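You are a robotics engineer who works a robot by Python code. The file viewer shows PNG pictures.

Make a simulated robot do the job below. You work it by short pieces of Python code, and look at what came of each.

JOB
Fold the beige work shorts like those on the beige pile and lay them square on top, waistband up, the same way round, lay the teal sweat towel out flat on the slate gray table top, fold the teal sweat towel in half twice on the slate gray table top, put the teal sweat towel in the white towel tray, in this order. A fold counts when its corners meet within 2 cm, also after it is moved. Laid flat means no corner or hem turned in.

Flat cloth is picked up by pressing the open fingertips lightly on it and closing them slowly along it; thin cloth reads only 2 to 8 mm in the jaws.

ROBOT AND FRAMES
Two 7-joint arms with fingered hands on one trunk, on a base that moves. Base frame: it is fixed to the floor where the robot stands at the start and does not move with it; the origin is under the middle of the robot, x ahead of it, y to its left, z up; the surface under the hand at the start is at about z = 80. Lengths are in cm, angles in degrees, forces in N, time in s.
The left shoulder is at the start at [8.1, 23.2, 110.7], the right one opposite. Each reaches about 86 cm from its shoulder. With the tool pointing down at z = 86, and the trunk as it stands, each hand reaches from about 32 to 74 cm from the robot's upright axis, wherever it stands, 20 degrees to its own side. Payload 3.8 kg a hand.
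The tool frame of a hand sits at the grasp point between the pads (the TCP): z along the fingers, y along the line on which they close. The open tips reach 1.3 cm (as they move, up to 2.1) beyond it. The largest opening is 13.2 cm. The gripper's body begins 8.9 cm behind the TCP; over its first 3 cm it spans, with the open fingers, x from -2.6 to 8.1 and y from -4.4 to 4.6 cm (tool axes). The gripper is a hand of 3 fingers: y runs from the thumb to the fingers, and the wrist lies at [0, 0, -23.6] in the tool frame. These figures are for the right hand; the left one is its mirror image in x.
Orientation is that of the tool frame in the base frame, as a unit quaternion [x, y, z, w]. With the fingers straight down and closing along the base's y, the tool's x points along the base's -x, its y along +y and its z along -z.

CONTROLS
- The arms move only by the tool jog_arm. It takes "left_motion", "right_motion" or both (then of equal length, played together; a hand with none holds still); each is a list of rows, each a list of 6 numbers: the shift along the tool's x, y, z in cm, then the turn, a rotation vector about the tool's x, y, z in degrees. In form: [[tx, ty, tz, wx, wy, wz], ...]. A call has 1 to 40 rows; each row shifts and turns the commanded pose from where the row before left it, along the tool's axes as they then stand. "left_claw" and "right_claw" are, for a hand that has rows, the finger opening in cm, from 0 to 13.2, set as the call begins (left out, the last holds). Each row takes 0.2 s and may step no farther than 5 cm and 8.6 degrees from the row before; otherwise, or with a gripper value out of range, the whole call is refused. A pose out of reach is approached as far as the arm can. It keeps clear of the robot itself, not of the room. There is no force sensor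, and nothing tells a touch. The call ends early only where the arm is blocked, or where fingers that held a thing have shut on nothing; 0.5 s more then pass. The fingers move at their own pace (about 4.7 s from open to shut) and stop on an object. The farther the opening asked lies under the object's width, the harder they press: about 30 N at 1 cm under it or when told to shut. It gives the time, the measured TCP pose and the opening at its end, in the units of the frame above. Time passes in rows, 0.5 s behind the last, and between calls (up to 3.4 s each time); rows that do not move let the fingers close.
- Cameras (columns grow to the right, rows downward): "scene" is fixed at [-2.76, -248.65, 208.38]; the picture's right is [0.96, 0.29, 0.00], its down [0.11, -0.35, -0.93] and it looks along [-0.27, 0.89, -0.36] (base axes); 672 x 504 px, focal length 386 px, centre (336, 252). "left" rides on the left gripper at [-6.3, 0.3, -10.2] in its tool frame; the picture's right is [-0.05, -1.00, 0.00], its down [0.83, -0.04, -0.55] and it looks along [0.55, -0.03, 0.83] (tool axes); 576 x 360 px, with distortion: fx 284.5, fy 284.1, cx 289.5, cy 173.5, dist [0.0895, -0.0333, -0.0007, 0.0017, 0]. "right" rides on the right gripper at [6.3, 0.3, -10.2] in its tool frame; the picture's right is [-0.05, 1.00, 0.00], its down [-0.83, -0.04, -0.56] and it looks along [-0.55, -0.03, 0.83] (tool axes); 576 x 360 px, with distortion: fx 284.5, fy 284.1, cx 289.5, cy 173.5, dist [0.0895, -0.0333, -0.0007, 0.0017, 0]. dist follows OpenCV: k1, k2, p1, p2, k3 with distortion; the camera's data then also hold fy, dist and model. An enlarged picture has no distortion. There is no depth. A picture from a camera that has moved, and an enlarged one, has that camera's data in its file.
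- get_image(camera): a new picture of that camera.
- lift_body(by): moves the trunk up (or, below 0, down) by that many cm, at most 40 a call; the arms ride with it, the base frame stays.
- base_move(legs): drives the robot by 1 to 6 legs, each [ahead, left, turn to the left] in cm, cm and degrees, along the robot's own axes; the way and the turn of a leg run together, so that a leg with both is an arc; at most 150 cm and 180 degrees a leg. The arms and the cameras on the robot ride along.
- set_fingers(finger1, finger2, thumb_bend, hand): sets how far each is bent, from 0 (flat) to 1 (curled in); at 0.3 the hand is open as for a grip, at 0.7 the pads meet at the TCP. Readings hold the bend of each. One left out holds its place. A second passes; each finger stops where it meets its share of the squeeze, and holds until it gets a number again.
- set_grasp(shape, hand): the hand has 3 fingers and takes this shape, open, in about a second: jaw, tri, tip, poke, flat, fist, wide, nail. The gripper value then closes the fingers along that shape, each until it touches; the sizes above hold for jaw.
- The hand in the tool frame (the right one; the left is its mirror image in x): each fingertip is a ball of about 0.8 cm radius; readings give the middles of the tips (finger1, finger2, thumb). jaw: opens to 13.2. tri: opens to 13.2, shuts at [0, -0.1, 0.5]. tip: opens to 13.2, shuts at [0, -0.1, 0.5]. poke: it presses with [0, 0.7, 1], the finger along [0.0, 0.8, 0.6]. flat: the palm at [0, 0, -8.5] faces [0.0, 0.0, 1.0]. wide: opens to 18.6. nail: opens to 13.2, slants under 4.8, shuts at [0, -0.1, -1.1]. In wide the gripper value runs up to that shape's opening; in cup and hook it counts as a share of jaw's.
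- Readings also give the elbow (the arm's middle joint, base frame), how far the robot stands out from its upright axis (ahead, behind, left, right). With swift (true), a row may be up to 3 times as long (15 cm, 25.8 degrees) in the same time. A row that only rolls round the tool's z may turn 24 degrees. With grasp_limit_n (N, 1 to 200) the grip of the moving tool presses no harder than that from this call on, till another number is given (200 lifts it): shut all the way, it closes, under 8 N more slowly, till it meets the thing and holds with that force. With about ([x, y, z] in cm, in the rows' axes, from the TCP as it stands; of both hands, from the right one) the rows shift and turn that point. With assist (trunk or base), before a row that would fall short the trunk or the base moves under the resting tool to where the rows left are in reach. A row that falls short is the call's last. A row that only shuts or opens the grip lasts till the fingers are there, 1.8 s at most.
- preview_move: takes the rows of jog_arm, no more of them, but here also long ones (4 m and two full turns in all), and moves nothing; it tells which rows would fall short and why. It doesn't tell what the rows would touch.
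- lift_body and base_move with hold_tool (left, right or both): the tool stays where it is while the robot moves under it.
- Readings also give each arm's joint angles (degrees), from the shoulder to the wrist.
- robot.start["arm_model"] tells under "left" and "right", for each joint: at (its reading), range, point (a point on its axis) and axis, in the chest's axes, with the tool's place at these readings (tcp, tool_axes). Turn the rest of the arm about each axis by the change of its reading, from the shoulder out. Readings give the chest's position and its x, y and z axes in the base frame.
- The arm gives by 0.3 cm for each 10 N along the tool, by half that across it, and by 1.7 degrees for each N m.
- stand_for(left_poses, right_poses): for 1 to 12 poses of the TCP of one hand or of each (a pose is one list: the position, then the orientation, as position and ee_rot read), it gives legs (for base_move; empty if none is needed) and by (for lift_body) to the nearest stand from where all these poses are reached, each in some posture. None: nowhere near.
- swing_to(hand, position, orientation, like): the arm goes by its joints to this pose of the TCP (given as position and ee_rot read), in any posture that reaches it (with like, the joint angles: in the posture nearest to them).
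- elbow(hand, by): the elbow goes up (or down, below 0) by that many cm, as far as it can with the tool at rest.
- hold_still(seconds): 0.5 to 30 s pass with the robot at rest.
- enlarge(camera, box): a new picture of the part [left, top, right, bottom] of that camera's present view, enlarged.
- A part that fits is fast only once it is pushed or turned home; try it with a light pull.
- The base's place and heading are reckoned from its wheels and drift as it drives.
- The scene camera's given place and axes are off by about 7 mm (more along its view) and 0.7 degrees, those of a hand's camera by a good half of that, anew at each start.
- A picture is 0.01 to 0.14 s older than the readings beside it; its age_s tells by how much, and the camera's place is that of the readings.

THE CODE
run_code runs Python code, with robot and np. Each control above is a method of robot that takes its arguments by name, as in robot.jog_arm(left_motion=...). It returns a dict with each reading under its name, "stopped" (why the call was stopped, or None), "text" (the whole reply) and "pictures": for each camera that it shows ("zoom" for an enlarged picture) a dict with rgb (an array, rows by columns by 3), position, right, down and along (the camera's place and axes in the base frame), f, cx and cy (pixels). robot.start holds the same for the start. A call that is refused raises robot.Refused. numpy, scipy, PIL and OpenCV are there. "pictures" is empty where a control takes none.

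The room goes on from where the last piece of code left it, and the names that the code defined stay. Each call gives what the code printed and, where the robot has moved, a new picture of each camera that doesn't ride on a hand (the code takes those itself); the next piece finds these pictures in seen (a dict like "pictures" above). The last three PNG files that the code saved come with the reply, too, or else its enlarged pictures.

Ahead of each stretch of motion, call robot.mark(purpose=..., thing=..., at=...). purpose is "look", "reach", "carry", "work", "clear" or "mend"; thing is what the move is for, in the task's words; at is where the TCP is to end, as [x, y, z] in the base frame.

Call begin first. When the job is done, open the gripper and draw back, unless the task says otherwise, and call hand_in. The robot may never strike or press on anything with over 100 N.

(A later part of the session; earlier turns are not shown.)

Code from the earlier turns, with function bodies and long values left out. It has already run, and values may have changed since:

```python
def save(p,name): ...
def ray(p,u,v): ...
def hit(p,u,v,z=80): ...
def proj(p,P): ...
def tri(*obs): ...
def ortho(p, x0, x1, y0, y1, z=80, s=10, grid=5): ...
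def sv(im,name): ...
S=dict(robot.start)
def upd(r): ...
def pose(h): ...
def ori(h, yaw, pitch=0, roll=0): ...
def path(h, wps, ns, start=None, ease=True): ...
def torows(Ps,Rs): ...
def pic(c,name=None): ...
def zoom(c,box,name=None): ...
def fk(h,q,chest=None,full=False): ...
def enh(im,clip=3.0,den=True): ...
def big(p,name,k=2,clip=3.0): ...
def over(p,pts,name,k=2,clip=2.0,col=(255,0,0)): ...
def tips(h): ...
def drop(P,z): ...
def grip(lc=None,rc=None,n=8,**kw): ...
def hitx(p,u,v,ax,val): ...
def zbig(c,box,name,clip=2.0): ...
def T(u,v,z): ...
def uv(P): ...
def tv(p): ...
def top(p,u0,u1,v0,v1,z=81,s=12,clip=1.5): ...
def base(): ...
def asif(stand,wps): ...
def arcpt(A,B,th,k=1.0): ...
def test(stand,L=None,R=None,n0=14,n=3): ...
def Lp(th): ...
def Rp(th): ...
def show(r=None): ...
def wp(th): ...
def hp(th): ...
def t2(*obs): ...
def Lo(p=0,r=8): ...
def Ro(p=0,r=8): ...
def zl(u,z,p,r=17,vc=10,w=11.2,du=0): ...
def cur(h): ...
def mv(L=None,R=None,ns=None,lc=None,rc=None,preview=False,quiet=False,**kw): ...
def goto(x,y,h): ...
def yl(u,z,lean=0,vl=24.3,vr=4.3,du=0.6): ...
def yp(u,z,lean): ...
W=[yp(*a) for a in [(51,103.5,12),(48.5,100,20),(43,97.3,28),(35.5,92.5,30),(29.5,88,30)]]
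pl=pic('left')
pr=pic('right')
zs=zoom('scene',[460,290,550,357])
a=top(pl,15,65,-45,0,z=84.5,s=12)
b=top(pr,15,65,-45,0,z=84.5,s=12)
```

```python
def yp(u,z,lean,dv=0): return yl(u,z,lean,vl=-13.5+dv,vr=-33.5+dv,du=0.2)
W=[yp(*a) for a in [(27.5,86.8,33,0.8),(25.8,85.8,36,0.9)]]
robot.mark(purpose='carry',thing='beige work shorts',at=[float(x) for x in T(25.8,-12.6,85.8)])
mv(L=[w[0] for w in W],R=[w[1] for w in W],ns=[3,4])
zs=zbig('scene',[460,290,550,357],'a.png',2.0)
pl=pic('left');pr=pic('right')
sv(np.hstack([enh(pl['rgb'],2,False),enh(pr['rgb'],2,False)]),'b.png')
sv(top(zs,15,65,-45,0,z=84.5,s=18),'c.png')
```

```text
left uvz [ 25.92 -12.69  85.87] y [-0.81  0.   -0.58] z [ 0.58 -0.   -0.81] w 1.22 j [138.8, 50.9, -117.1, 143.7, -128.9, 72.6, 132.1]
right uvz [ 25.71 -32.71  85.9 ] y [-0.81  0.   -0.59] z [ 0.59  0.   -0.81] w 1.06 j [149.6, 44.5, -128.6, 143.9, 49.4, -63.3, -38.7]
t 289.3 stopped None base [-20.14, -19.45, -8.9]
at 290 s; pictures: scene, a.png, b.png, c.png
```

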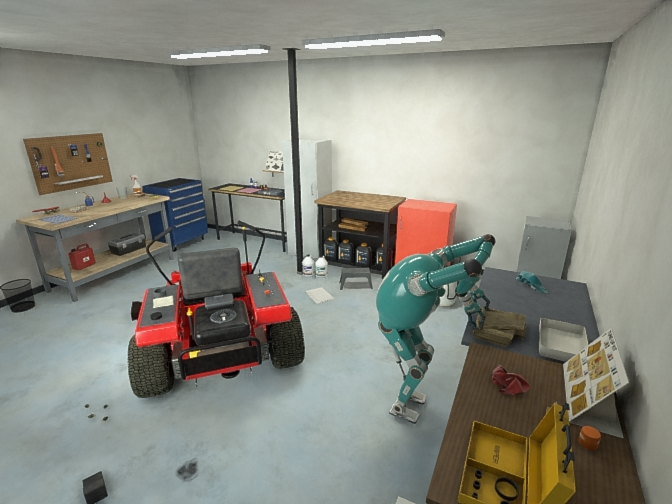

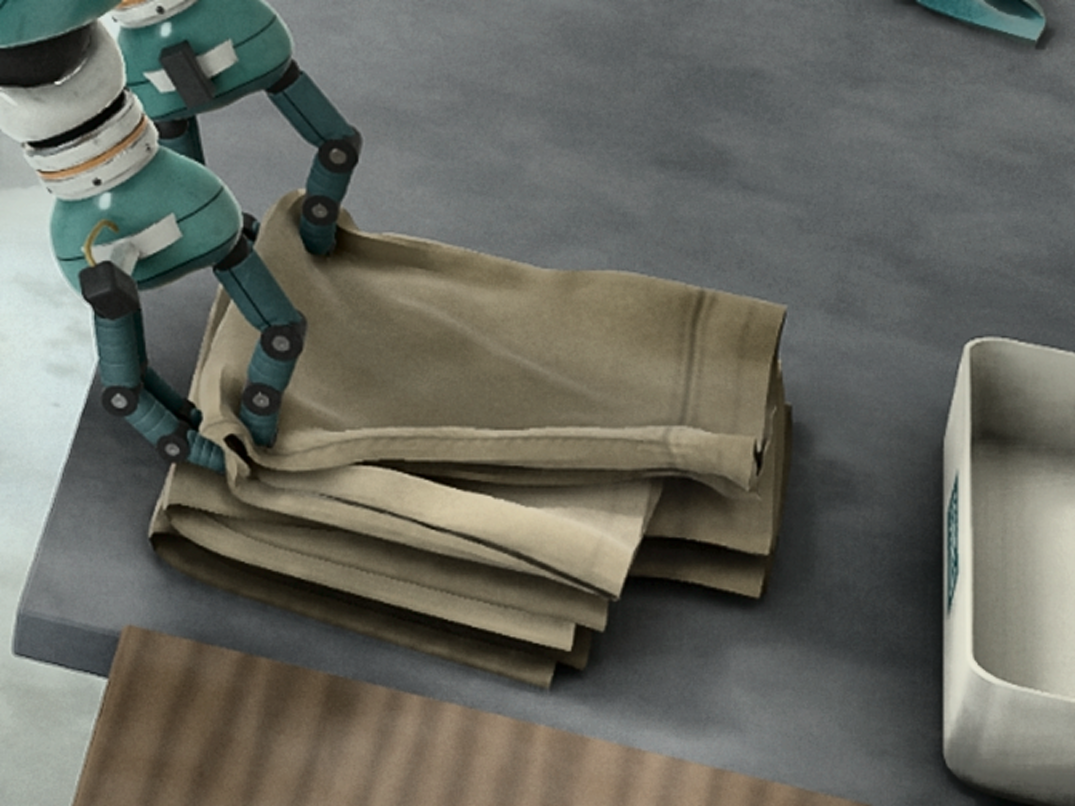

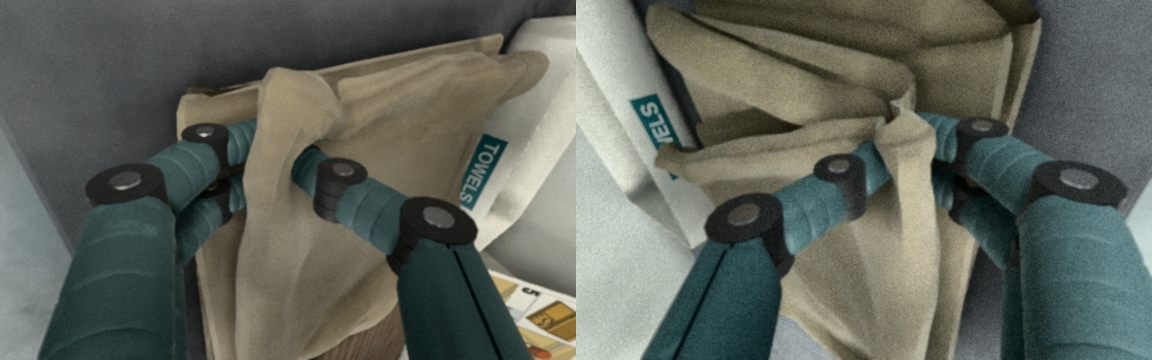

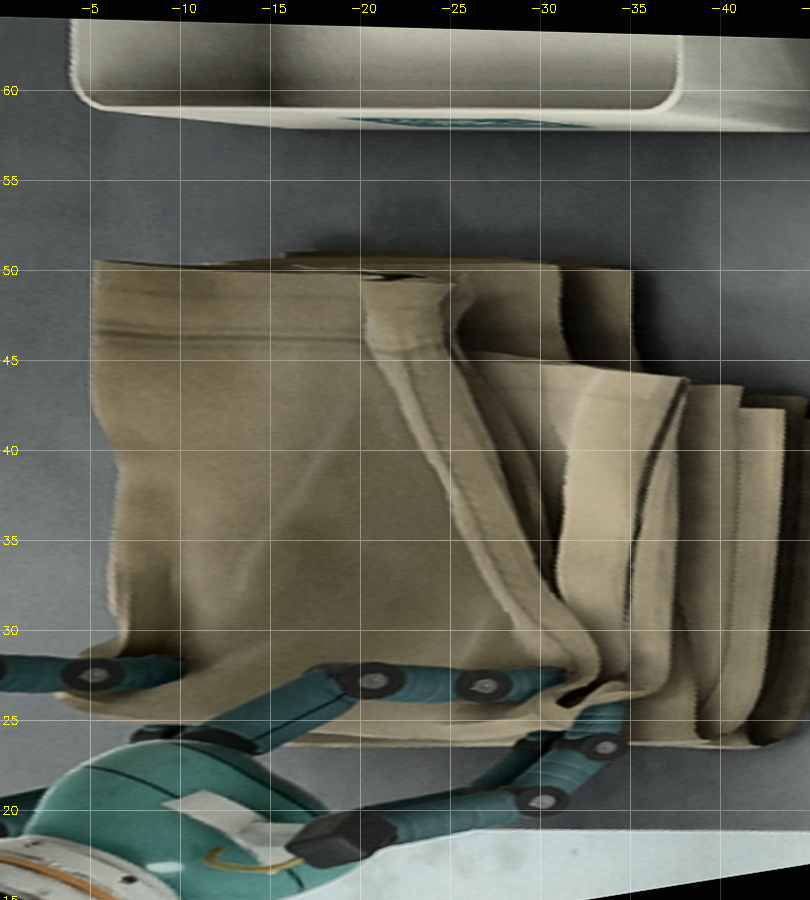

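```python
W=[yp(*a) for a in [(25.8,87.6,34,0.9),(26.3,92,22,0.9),(33,103,0,0.9)]]
W[2]=yl(33,103,0,vl=-7,vr=-40,du=0)
robot.mark(purpose='clear',thing='beige work shorts',at=[float(x) for x in T(33,-7,103)])
mv(L=[w[0] for w in W],R=[w[1] for w in W],ns=[10,5,6],lc=9.5,rc=9.5)
zs=zbig('scene',[460,290,550,357],'a.png',2.0)
pl=pic('left');pr=pic('right')
sv(np.hstack([enh(pl['rgb'],2,False),enh(pr['rgb'],2,False)]),'b.png')
sv(np.hstack([top(pl,18,56,-43,-3,z=85,s=15),top(pr,18,56,-43,-3,z=85,s=15)]),'c.png')
```

```text
left uvz [ 32.96  -7.11 103.  ] y [-1.  0.  0.] z [-0. -0. -1.] w 9.66 j [148.5, 65.6, -105.6, 97.8, -57.6, 84.5, 55.2]
right uvz [ 32.99 -40.09 103.12] y [-1.  0.  0.] z [-0.    0.01 -1.  ] w 9.66 j [149.2, 68.1, -107.3, 98.2, 122.3, -84.6, -127.1]
t 294.4 stopped None base [-20.13, -19.45, -8.9]
at 294 s; pictures: scene, a.png, b.png, c.png
```

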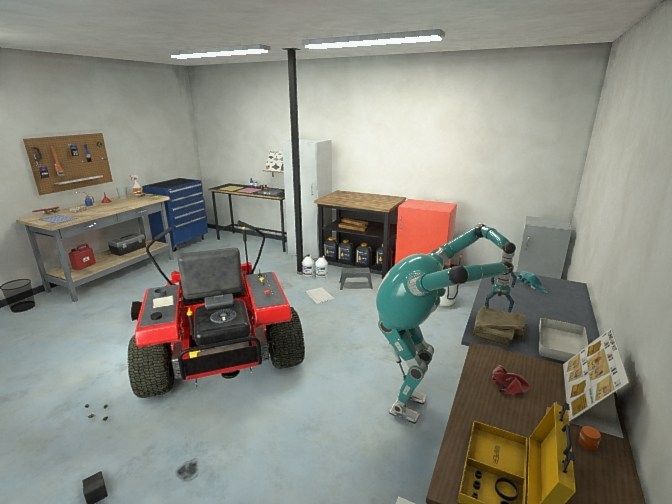

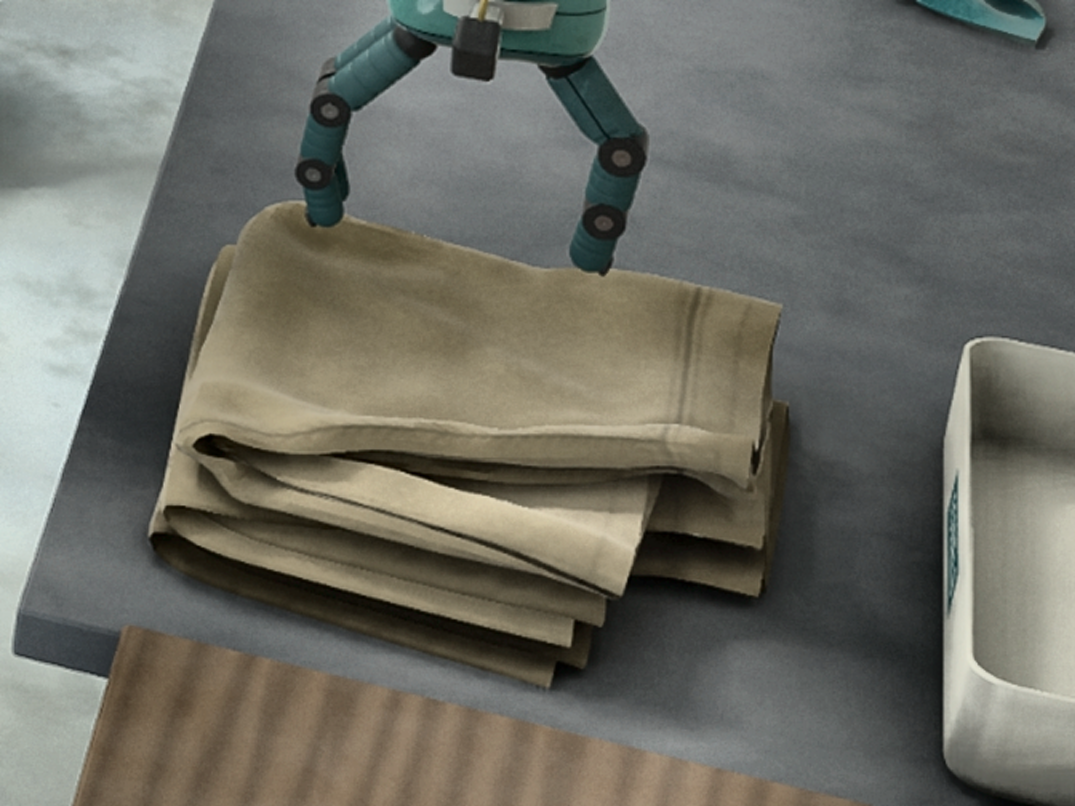

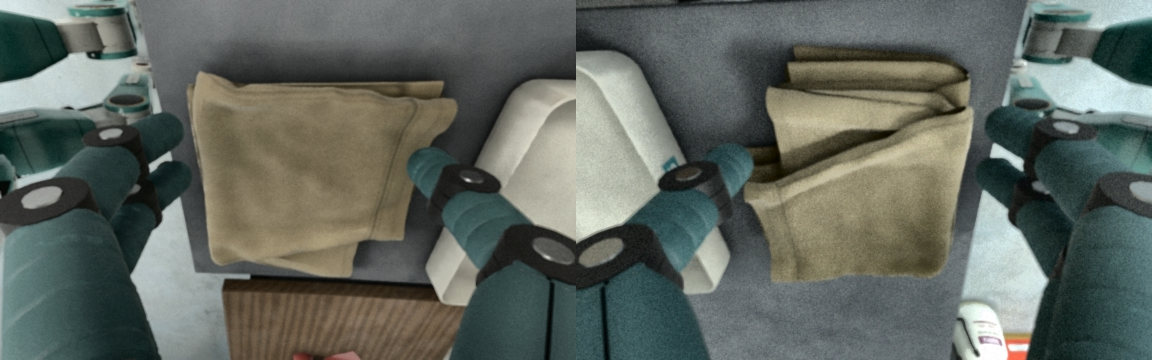

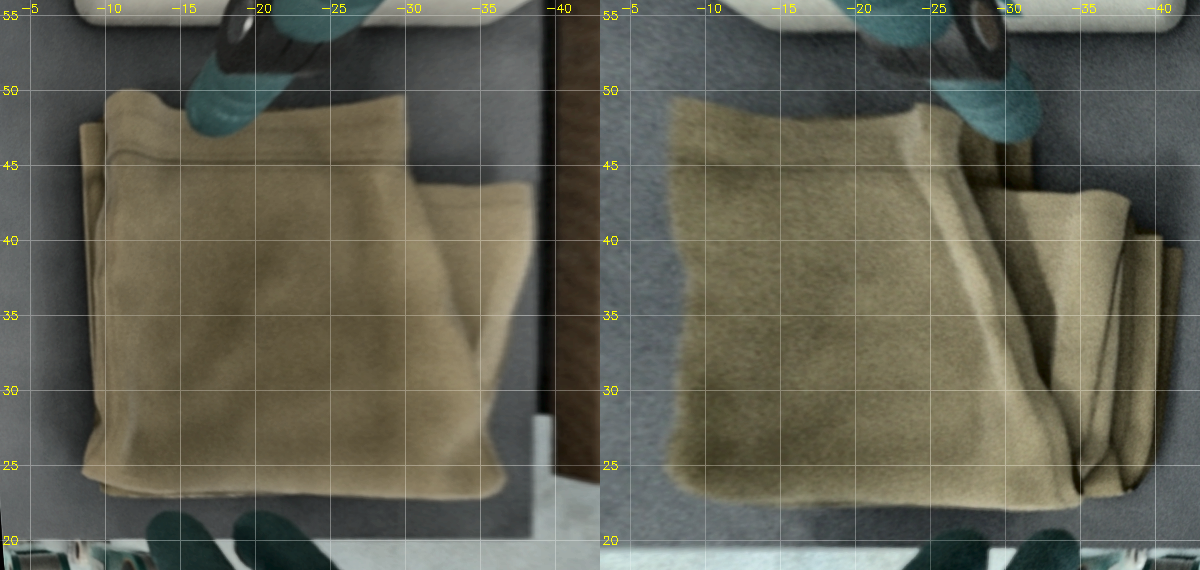

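```python
z1=zbig('scene',[500,320,532,344],'a.png',2.0)
z2=zbig('right',[150,70,310,230],'b.png',2.0)
z3=zbig('left',[340,60,480,200],'c.png',2.0)
print(z1['rgb'].shape,z2['rgb'].shape,z3['rgb'].shape)
```

```text
(504, 672, 3) (358, 576, 3) (358, 576, 3)
at 294 s; pictures: a.png, b.png, c.png
```

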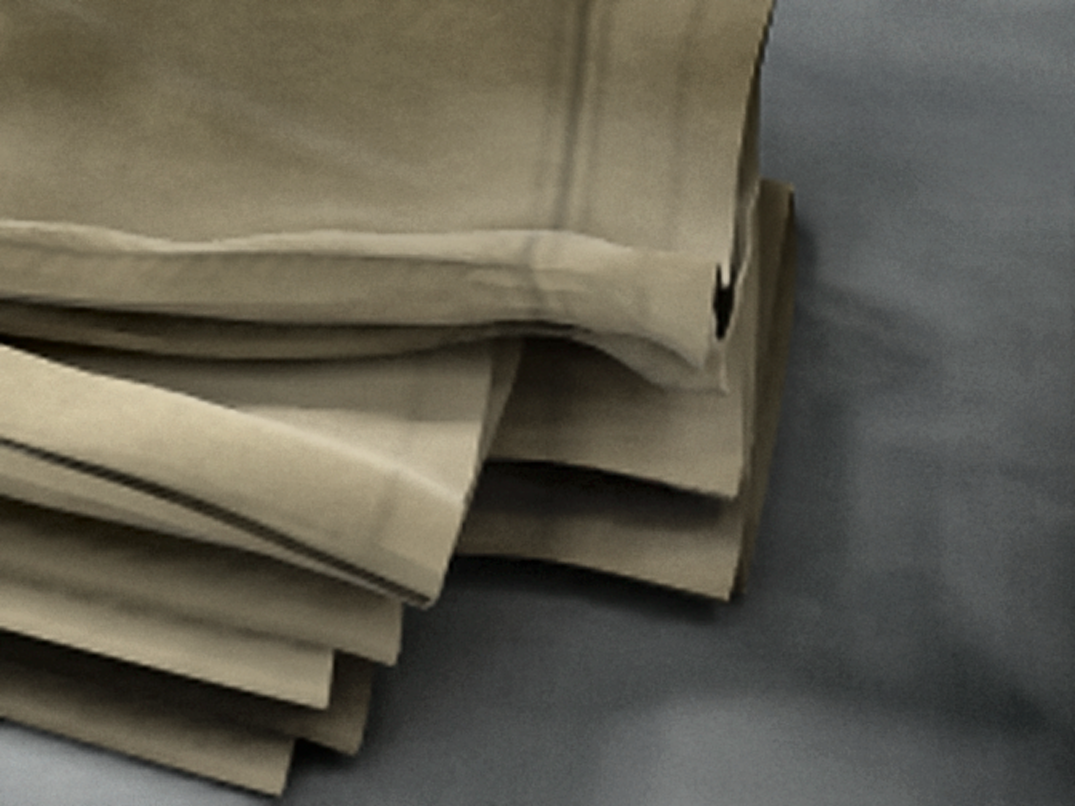

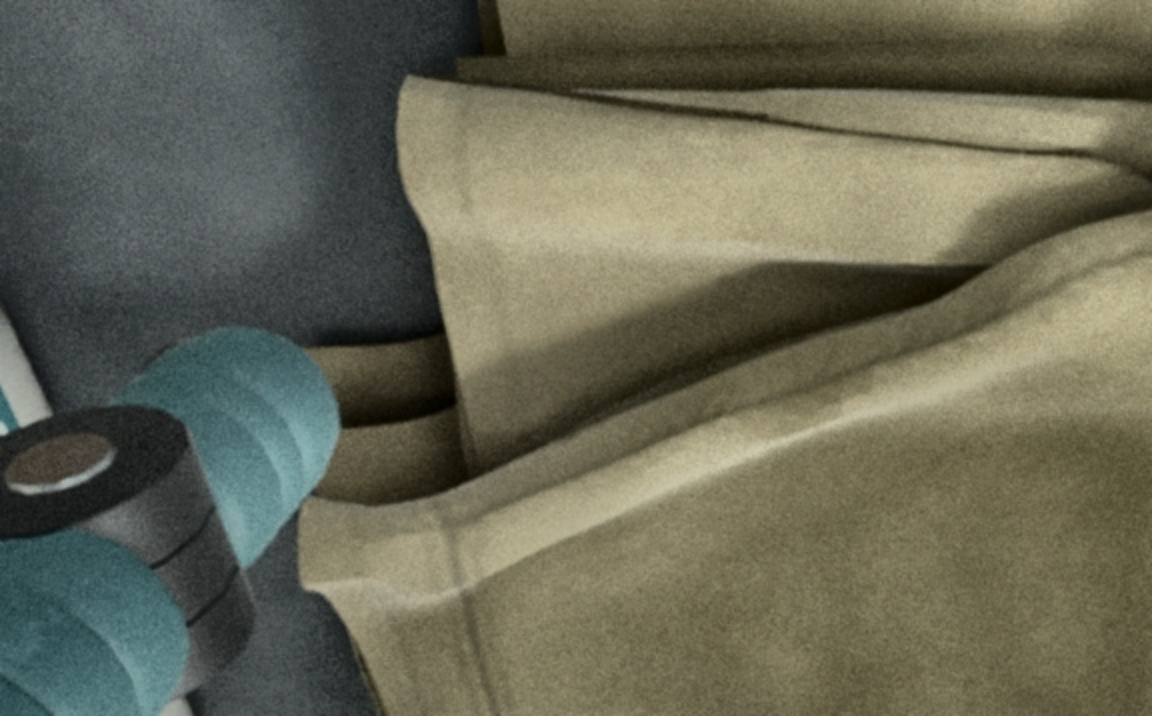

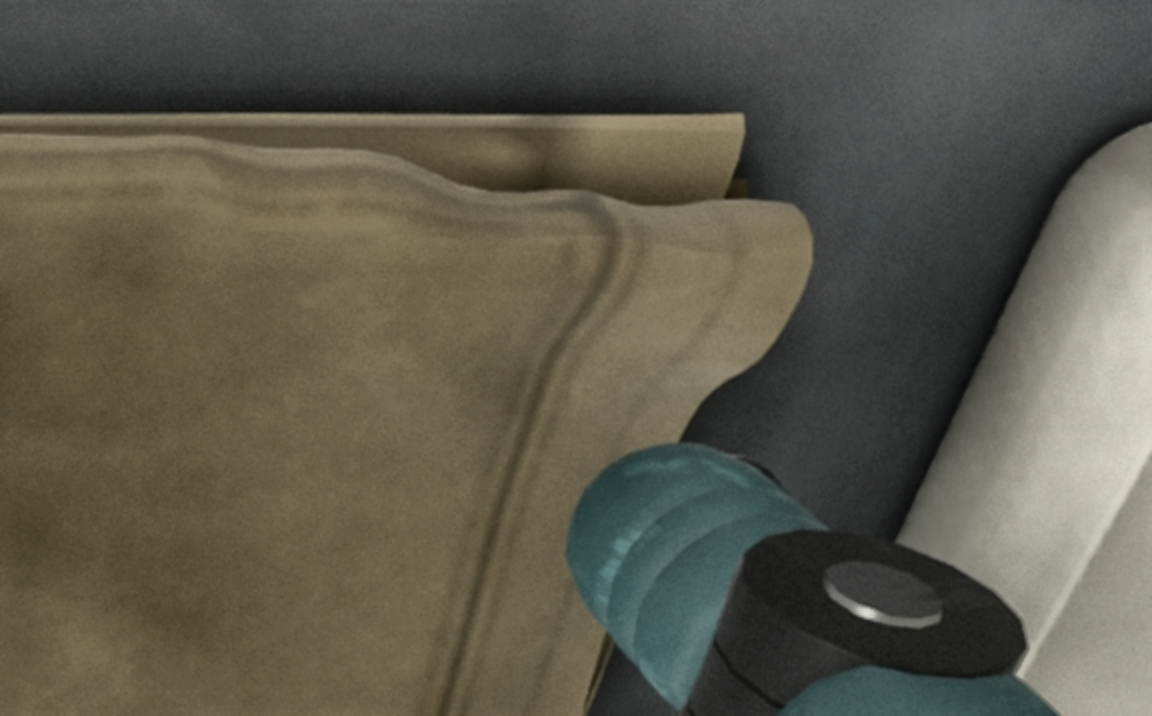

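```python
zt=zbig('scene',[508,264,556,300],'a.png',2.0)
sv(top(zt,30,75,30,78,z=81.5,s=18),'b.png')
print(uv(np.r_[base()[:2],0]))
```

```text
[-16.92 -22.3    0.  ]
at 294 s; pictures: a.png, b.png
```

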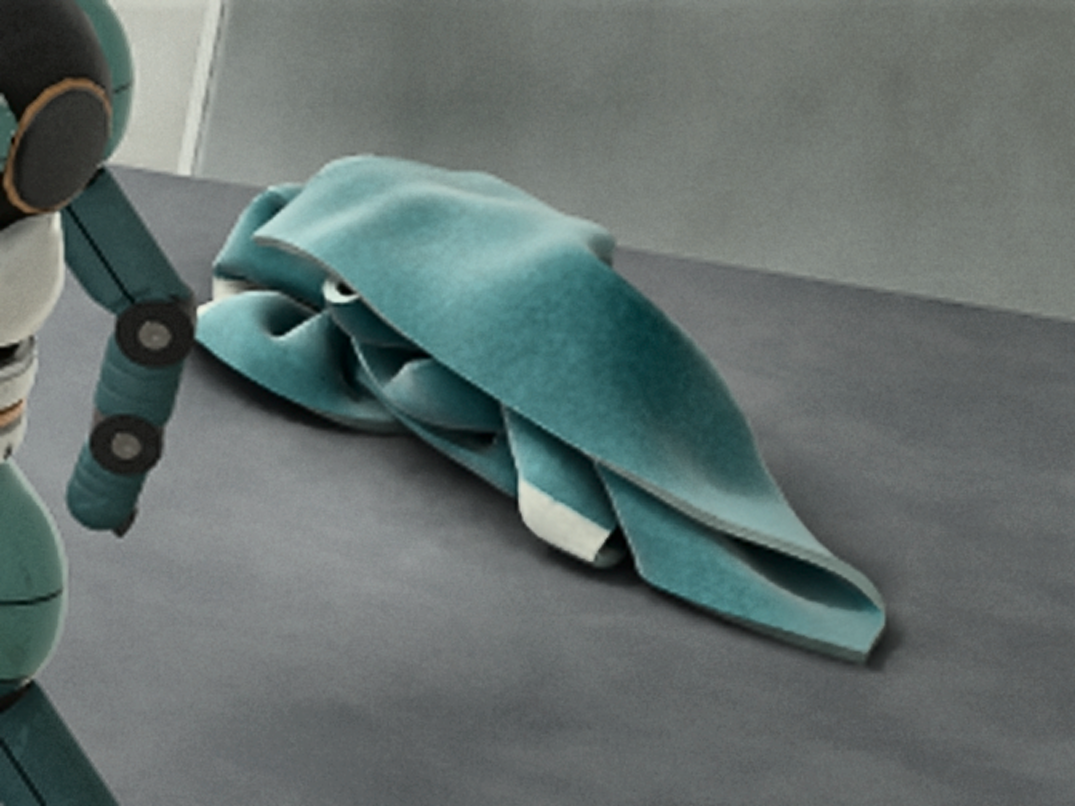

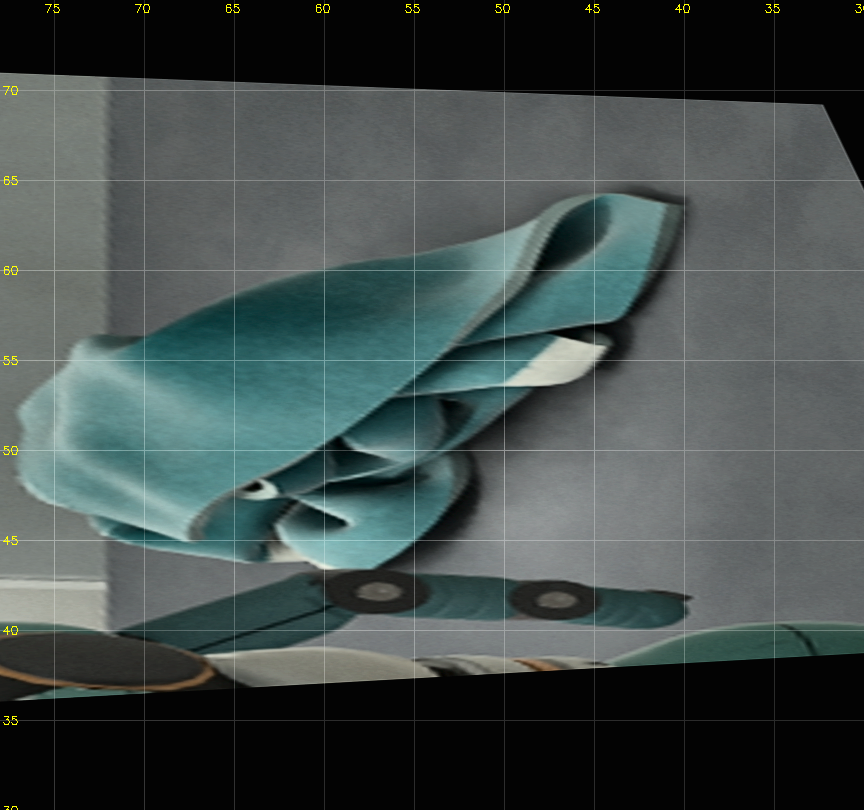

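```python
st=T(-1,47,0)
robot.mark(purpose='reach',thing='teal sweat towel',at=[float(x) for x in T(49,62,103)])
goto(st[0],st[1],-9)
pl=pic('left');pr=pic('right')
over(pl,[],'a.png'); over(pr,[],'b.png')
zt=zbig('scene',[508,264,556,300],'c.png',2.0)
```

```text
left uvz [ 48.05  61.6  103.01] y [-1. -0. -0.] z [ 0. -0. -1.] w 9.66 j [148.5, 65.6, -105.7, 97.8, -57.8, 84.4, 55.2]
right uvz [ 48.26  28.62 103.08] y [-1. -0.  0.] z [-0.  0. -1.] w 9.66 j [149.2, 68.1, -107.3, 98.3, 122.2, -84.5, -126.9]
t 300.9 stopped None base [6.11, 45.97, -8.7]
at 301 s; pictures: scene, a.png, b.png, c.png
```

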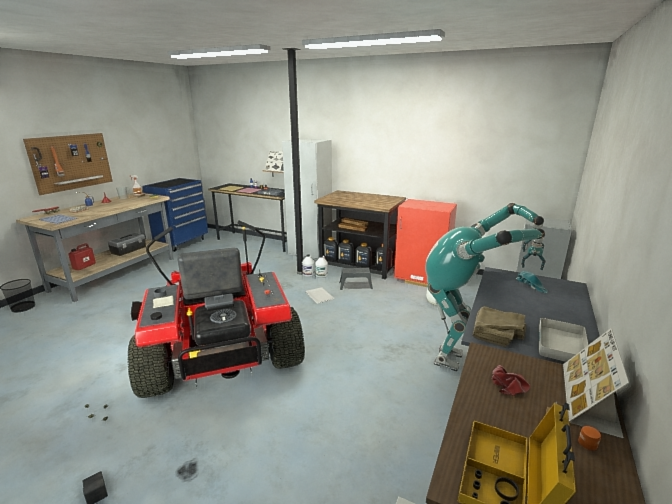

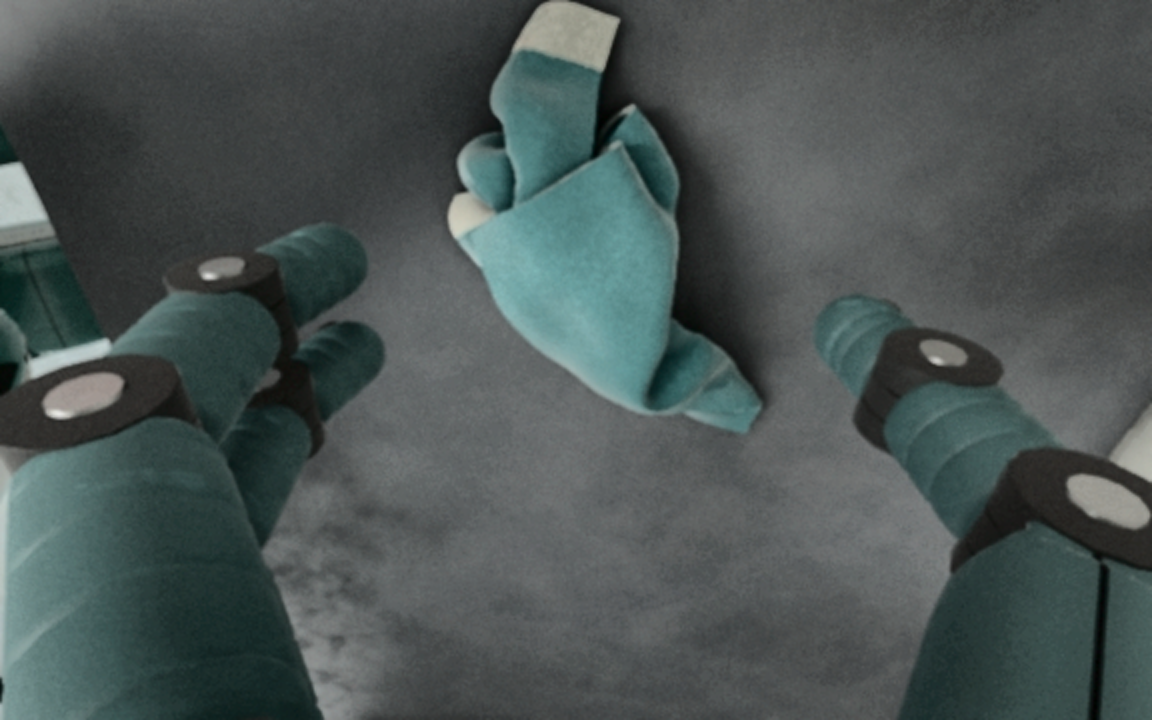

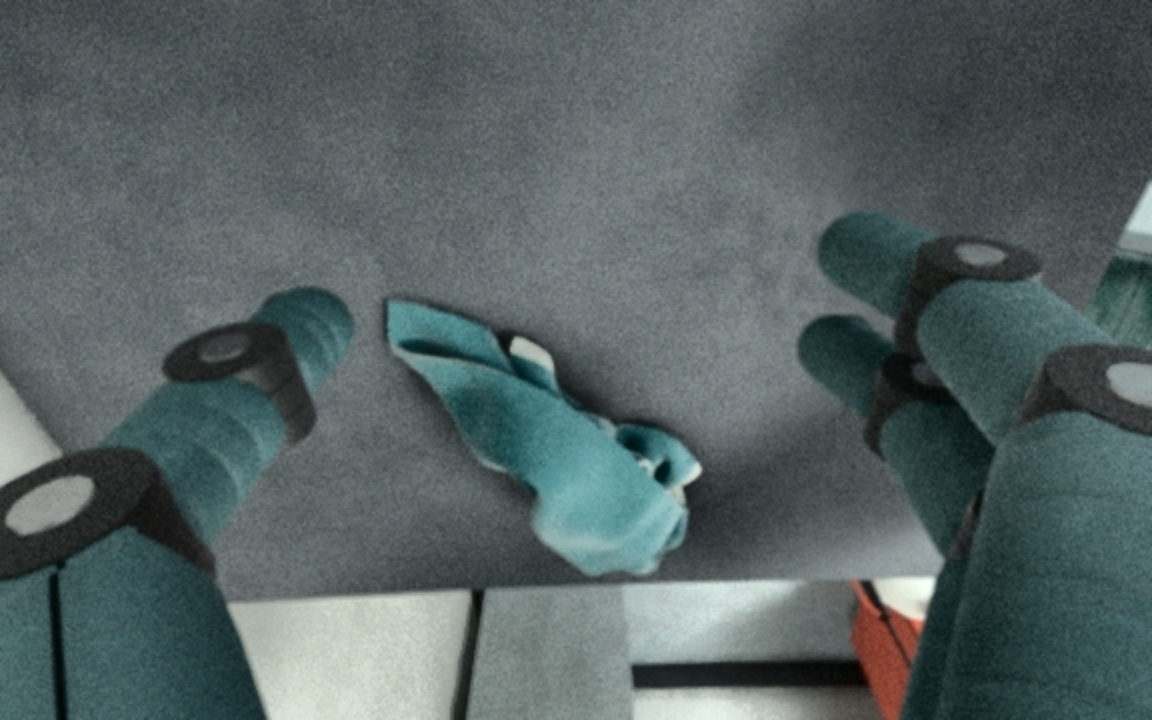

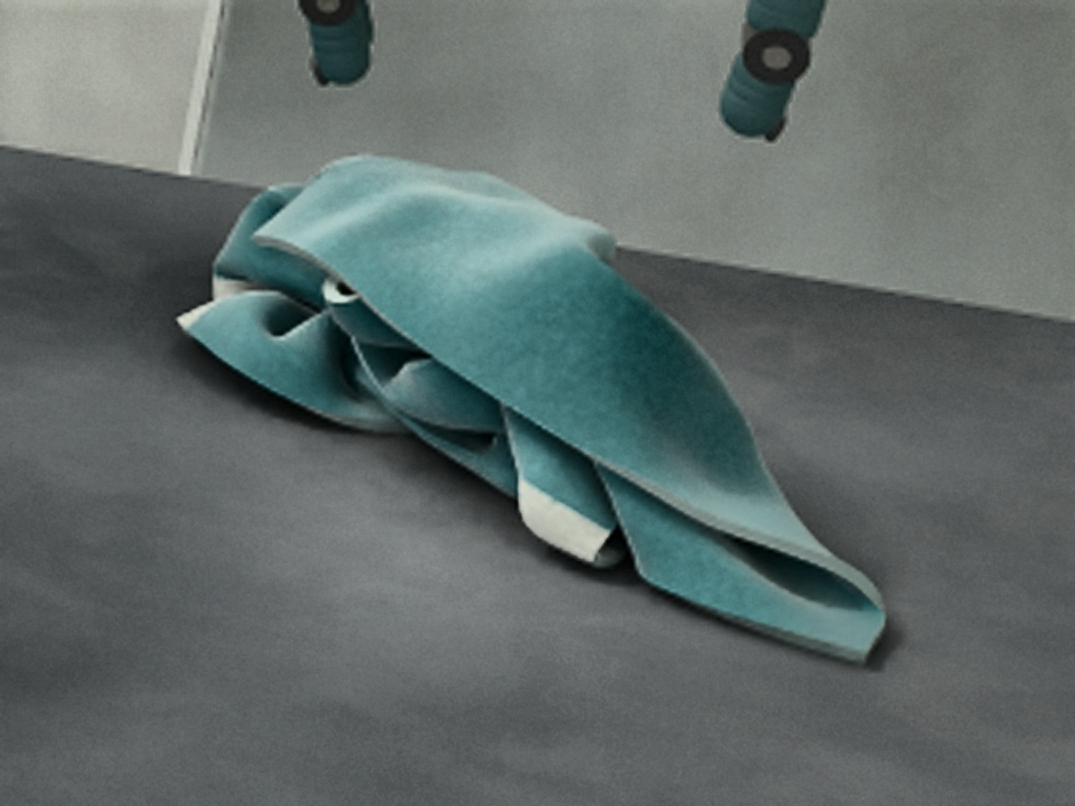

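```python
zl=zbig('left',[210,0,400,115],'a.png',2.5)
zl2=zbig('left',[210,105,400,225],'b.png',2.5)
zr=zbig('right',[170,140,370,295],'c.png',2.5)
```

```text
at 301 s; pictures: a.png, b.png, c.png
```

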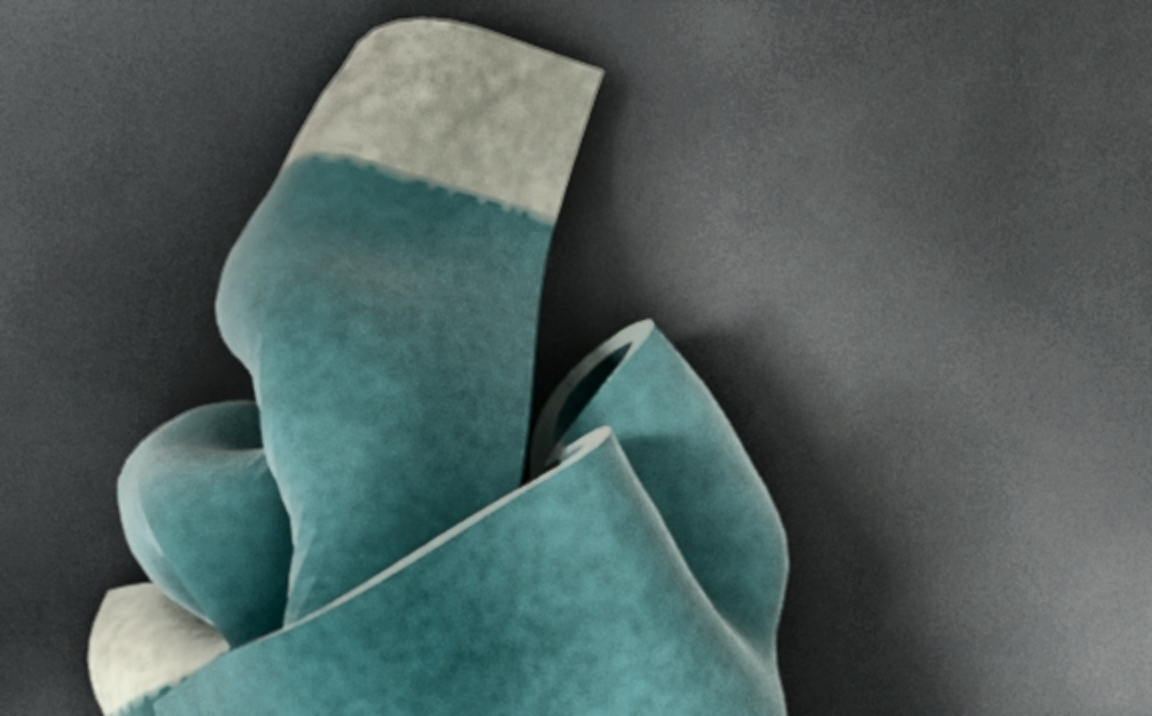

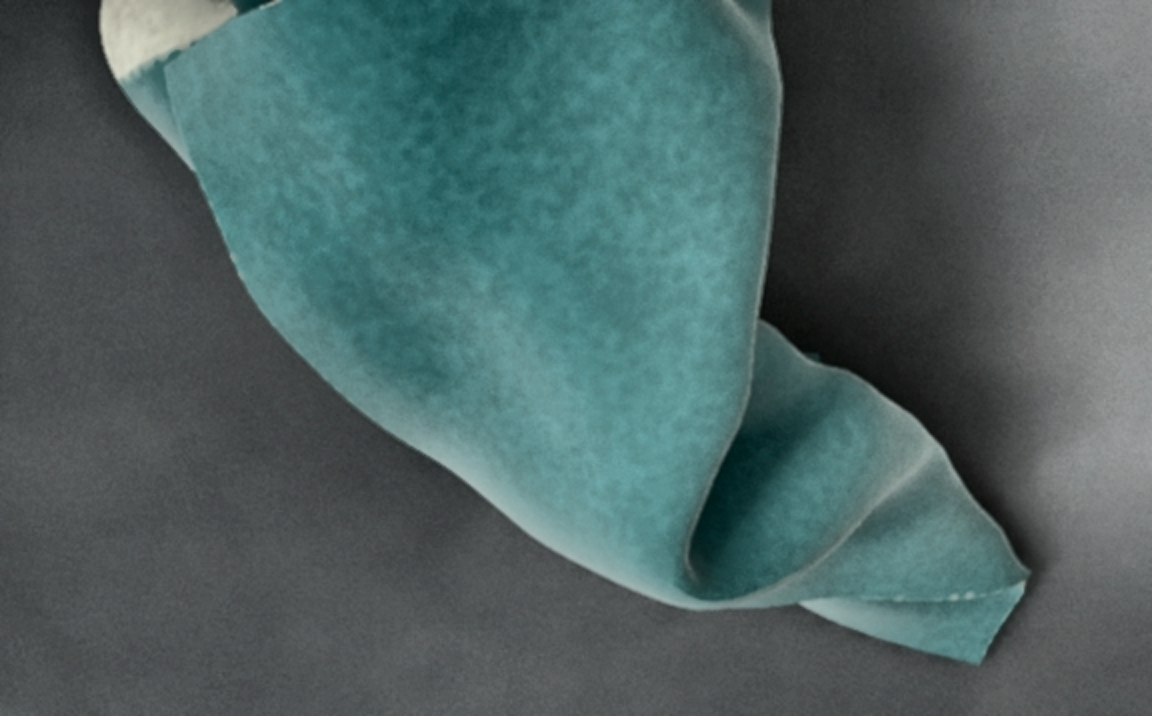

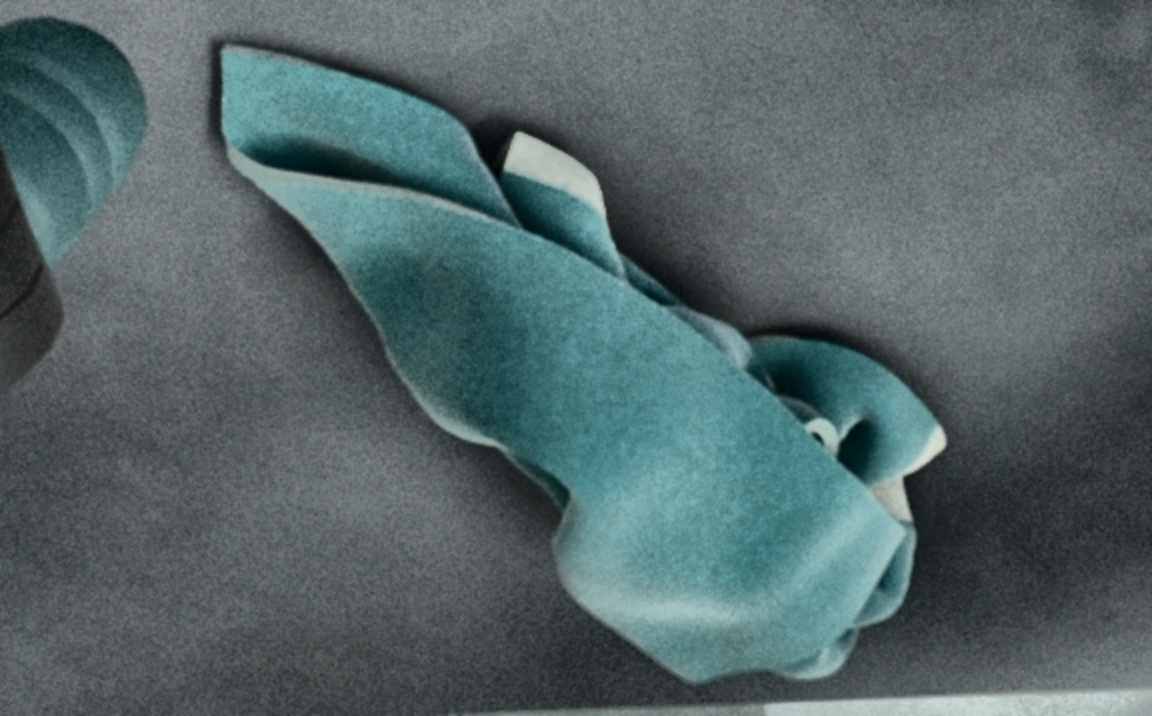

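```python
A=t2((zt,255,238,1.6),(zr,905,528,2),(zl2,168,65,2)); print('A',A)
print('A hands',t2((zr,905,528,2),(zl2,168,65,2)))
B=t2((zt,865,660,1.6),(zr,222,45,2),(zl2,980,662,2)); print('B',B)
print('B hands',t2((zr,222,45,2),(zl2,980,662,2)))
print('loop',t2((zr,226,150,2),(zl2,1030,575,2)),t2((zt,886,612,1.6),(zr,226,150,2)))
print('B2',uv(hit(zr,468/2,130/2,80.8)),t2((zt,640,578,1.6),(zr,468,130,2)))
print('C',uv(hit(zl,603/2,70/2,80.8)),'D',t2((zt,595,560,1.6),(zr,518,130,2)))
print('fold top',t2((zl,608,428,2),(zr,692,682,2)), t2((zt,360,155,1.6),(zl,608,428,2)))
a=top(pl,35,70,35,75,z=84,s=14); b=top(pr,35,70,35,75,z=81,s=14)
sv(np.hstack([a,b]),'a.png')
```

```text
A (array([43.23, 55.84, 85.59]), [1.49, 1.28, 0.47])
A hands (array([42.41, 55.85, 84.75]), [0.4, 0.4])
B (array([62.17, 39.61, 81.26]), [1.5, 1.07, 0.44])
B hands (array([61.44, 39.55, 81.06]), [0.32, 0.32])
loop (array([61.9 , 42.73, 81.49]), [0.26, 0.26]) (array([63.08, 43.27, 81.34]), [1.29, 1.29])
B2 [54.73 42.76 80.8 ] (array([55.84, 42.36, 81.76]), [1.29, 1.29])
C [49.83 65.48 80.8 ] D (array([54.38, 41.99, 82.35]), [1.34, 1.34])
fold top (array([49.5 , 61.28, 86.42]), [0.47, 0.47]) (array([48.71, 61.59, 87.54]), [1.16, 1.16])
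at 301 s; pictures: a.png
```

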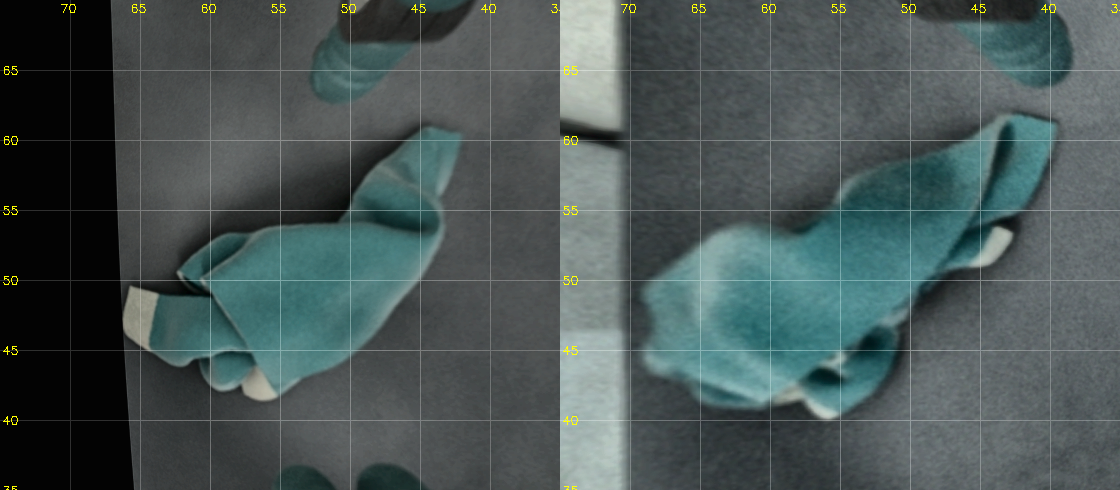

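```python
LA=lambda u,v,z,lean=45,yaw=-99:(T(u,v,z),ori('left',yaw,0,lean))
RB=lambda u,v,z,yaw=56,lean=0:(T(u,v,z),ori('right',yaw,0,-lean))
for su in (-1,-6,-9,-12):
    st=T(su,46.4,0)
    test((st[0],st[1],-9),L=[LA(40.5,55.8,86.2,45,-105),LA(45.2,55.4,85.9,45,-105),LA(47,55,97,20,-90),LA(47,55,97,20,-90)],R=[RB(55,33,97,68),RB(55,33,97,68),RB(58.5,41,90),RB(58.5,41.5,81.4)],n0=12,n=5)
print(S['text'])
```

```text
(np.float64(6.110314422132814), np.float64(46.00678273540409), -9) L R ['left hand would fall short: row 10, 11, 12 (row 10: joint 1, 3, 4 at its end (1 is at the shoulder); short by 1.4 cm and 4.0 degrees; another posture ']
(np.float64(1.1691725149000503), np.float64(46.77171191682428), -9) L R ['every row is in reach']
(np.float64(-1.7955126294396084), np.float64(47.23066942567639), -9) L R ['right hand would fall short: row 22 (row 22: the arm is stretched; short by 1.0 cm and 1.0 degrees; the last pose is in reach with the trunk moved by ']
(np.float64(-4.760197773779266), np.float64(47.689626934528505), -9) L R ['right hand would fall short: row 19, 20, 21 (row 19: the arm is stretched; short by 0.5 cm and 0.0 degrees; no clear posture reaches the last pose fro']
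t: 300.9
left_position: [56.91, 53.52, 103.01]
left_ee_rot: [-0.652, 0.758, -0.001, -0.001]
left_grip_width: 9.66
left_shape: jaw
left_bend: [0.41, 0.41, 0.4]
left_fingertips: [[-1.21, 5.62, 0.49], [1.25, 5.61, 0.48], [-0.01, -5.66, 0.35]]
left_joint angles: [148.5, 65.6, -105.7, 97.8, -57.8, 84.4, 55.2]
left_elbow: [41.5, 79.19, 127.91]
right_position: [52.07, 20.9, 103.08]
right_ee_rot: [-0.652, 0.759, 0.001, 0.001]
right_grip_width: 9.66
right_shape: jaw
right_bend: [0.41, 0.41, 0.4]
right_fingertips: [[1.17, 5.58, 0.54], [-1.19, 5.57, 0.51], [-0.01, -5.72, 0.44]]
right_joint angles: [149.2, 68.1, -107.3, 98.3, 122.2, -84.5, -126.9]
right_elbow: [29.01, 1.79, 127.9]
trunk travel left (down, up): [-38.7, 9.4]
robot x, y, heading: [6.11, 45.97, -8.7]
stands out: [58.0, 28.0, 46.0, 48.0]
chest position: [9.12, 44.99, 108.7]
chest axes: [[0.893, -0.1345, -0.4294], [0.1491, 0.9888, 0.0004], [0.4246, -0.0644, 0.9031]]
at 301 s; pictures: scene
```

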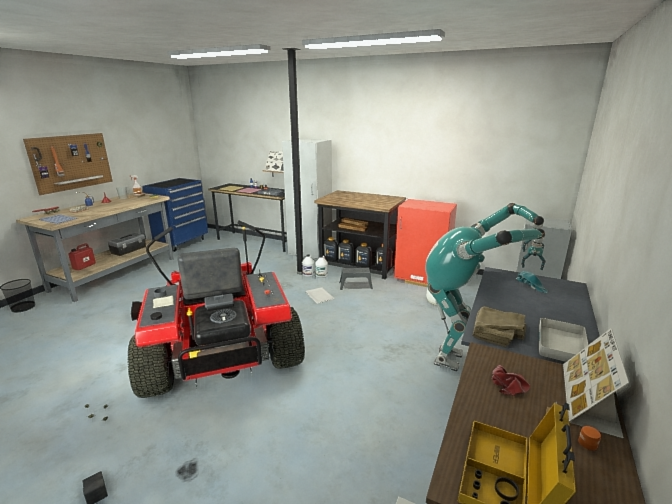

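```python
st=T(-6,46.4,0)
robot.mark(purpose='reach',thing='teal sweat towel',at=[float(x) for x in T(45.2,55.4,85.9)])
goto(st[0],st[1],-8.7)
mv(L=[LA(40,57,93,30,-103),LA(40.5,55.8,86.3,45,-105)],R=[RB(50,32,100,74),RB(54,34,95,68)],ns=[7,6],lc=4.0,rc=5.5)
pl=pic('left');pr=pic('right')
over(pl,[T(42.4,55.85,84.75)],'a.png')
zt=zbig('scene',[504,258,548,291],'b.png',2.0)
over(pr,np.vstack([T(42.4,55.85,84.75),tips('left')]),'c.png')
print(uv(tips('left')))
```

```text
left uvz [ 43.23  61.7  102.97] y [-1.   -0.01 -0.  ] z [ 0. -0. -1.] w 9.66 j [148.5, 65.6, -105.7, 97.8, -57.8, 84.4, 55.2]
right uvz [ 43.42  28.74 103.04] y [-1. -0.  0.] z [-0.  0. -1.] w 9.66 j [149.2, 68.1, -107.3, 98.3, 122.2, -84.5, -126.9]
t 302.5 stopped None base [0.5, 46.52, -8.5]
left uvz [40.45 55.82 86.31] y [-0.7   0.08 -0.71] z [ 0.71 -0.07 -0.7 ] w 3.97 j [133.0, 53.9, -117.7, 141.9, -144.6, 75.2, 126.7]
right uvz [53.96 34.   95.04] y [-0.97  0.23  0.  ] z [-0.  0. -1.] w 5.47 j [136.2, 48.0, -107.9, 70.8, 121.1, -79.5, -123.4]
t 305.5 stopped None base [0.47, 46.52, -8.5]
[[38.9  57.16 83.97]
 [38.67 54.78 83.99]
 [42.75 55.64 88.09]]
at 305 s; pictures: scene, a.png, b.png, c.png
```

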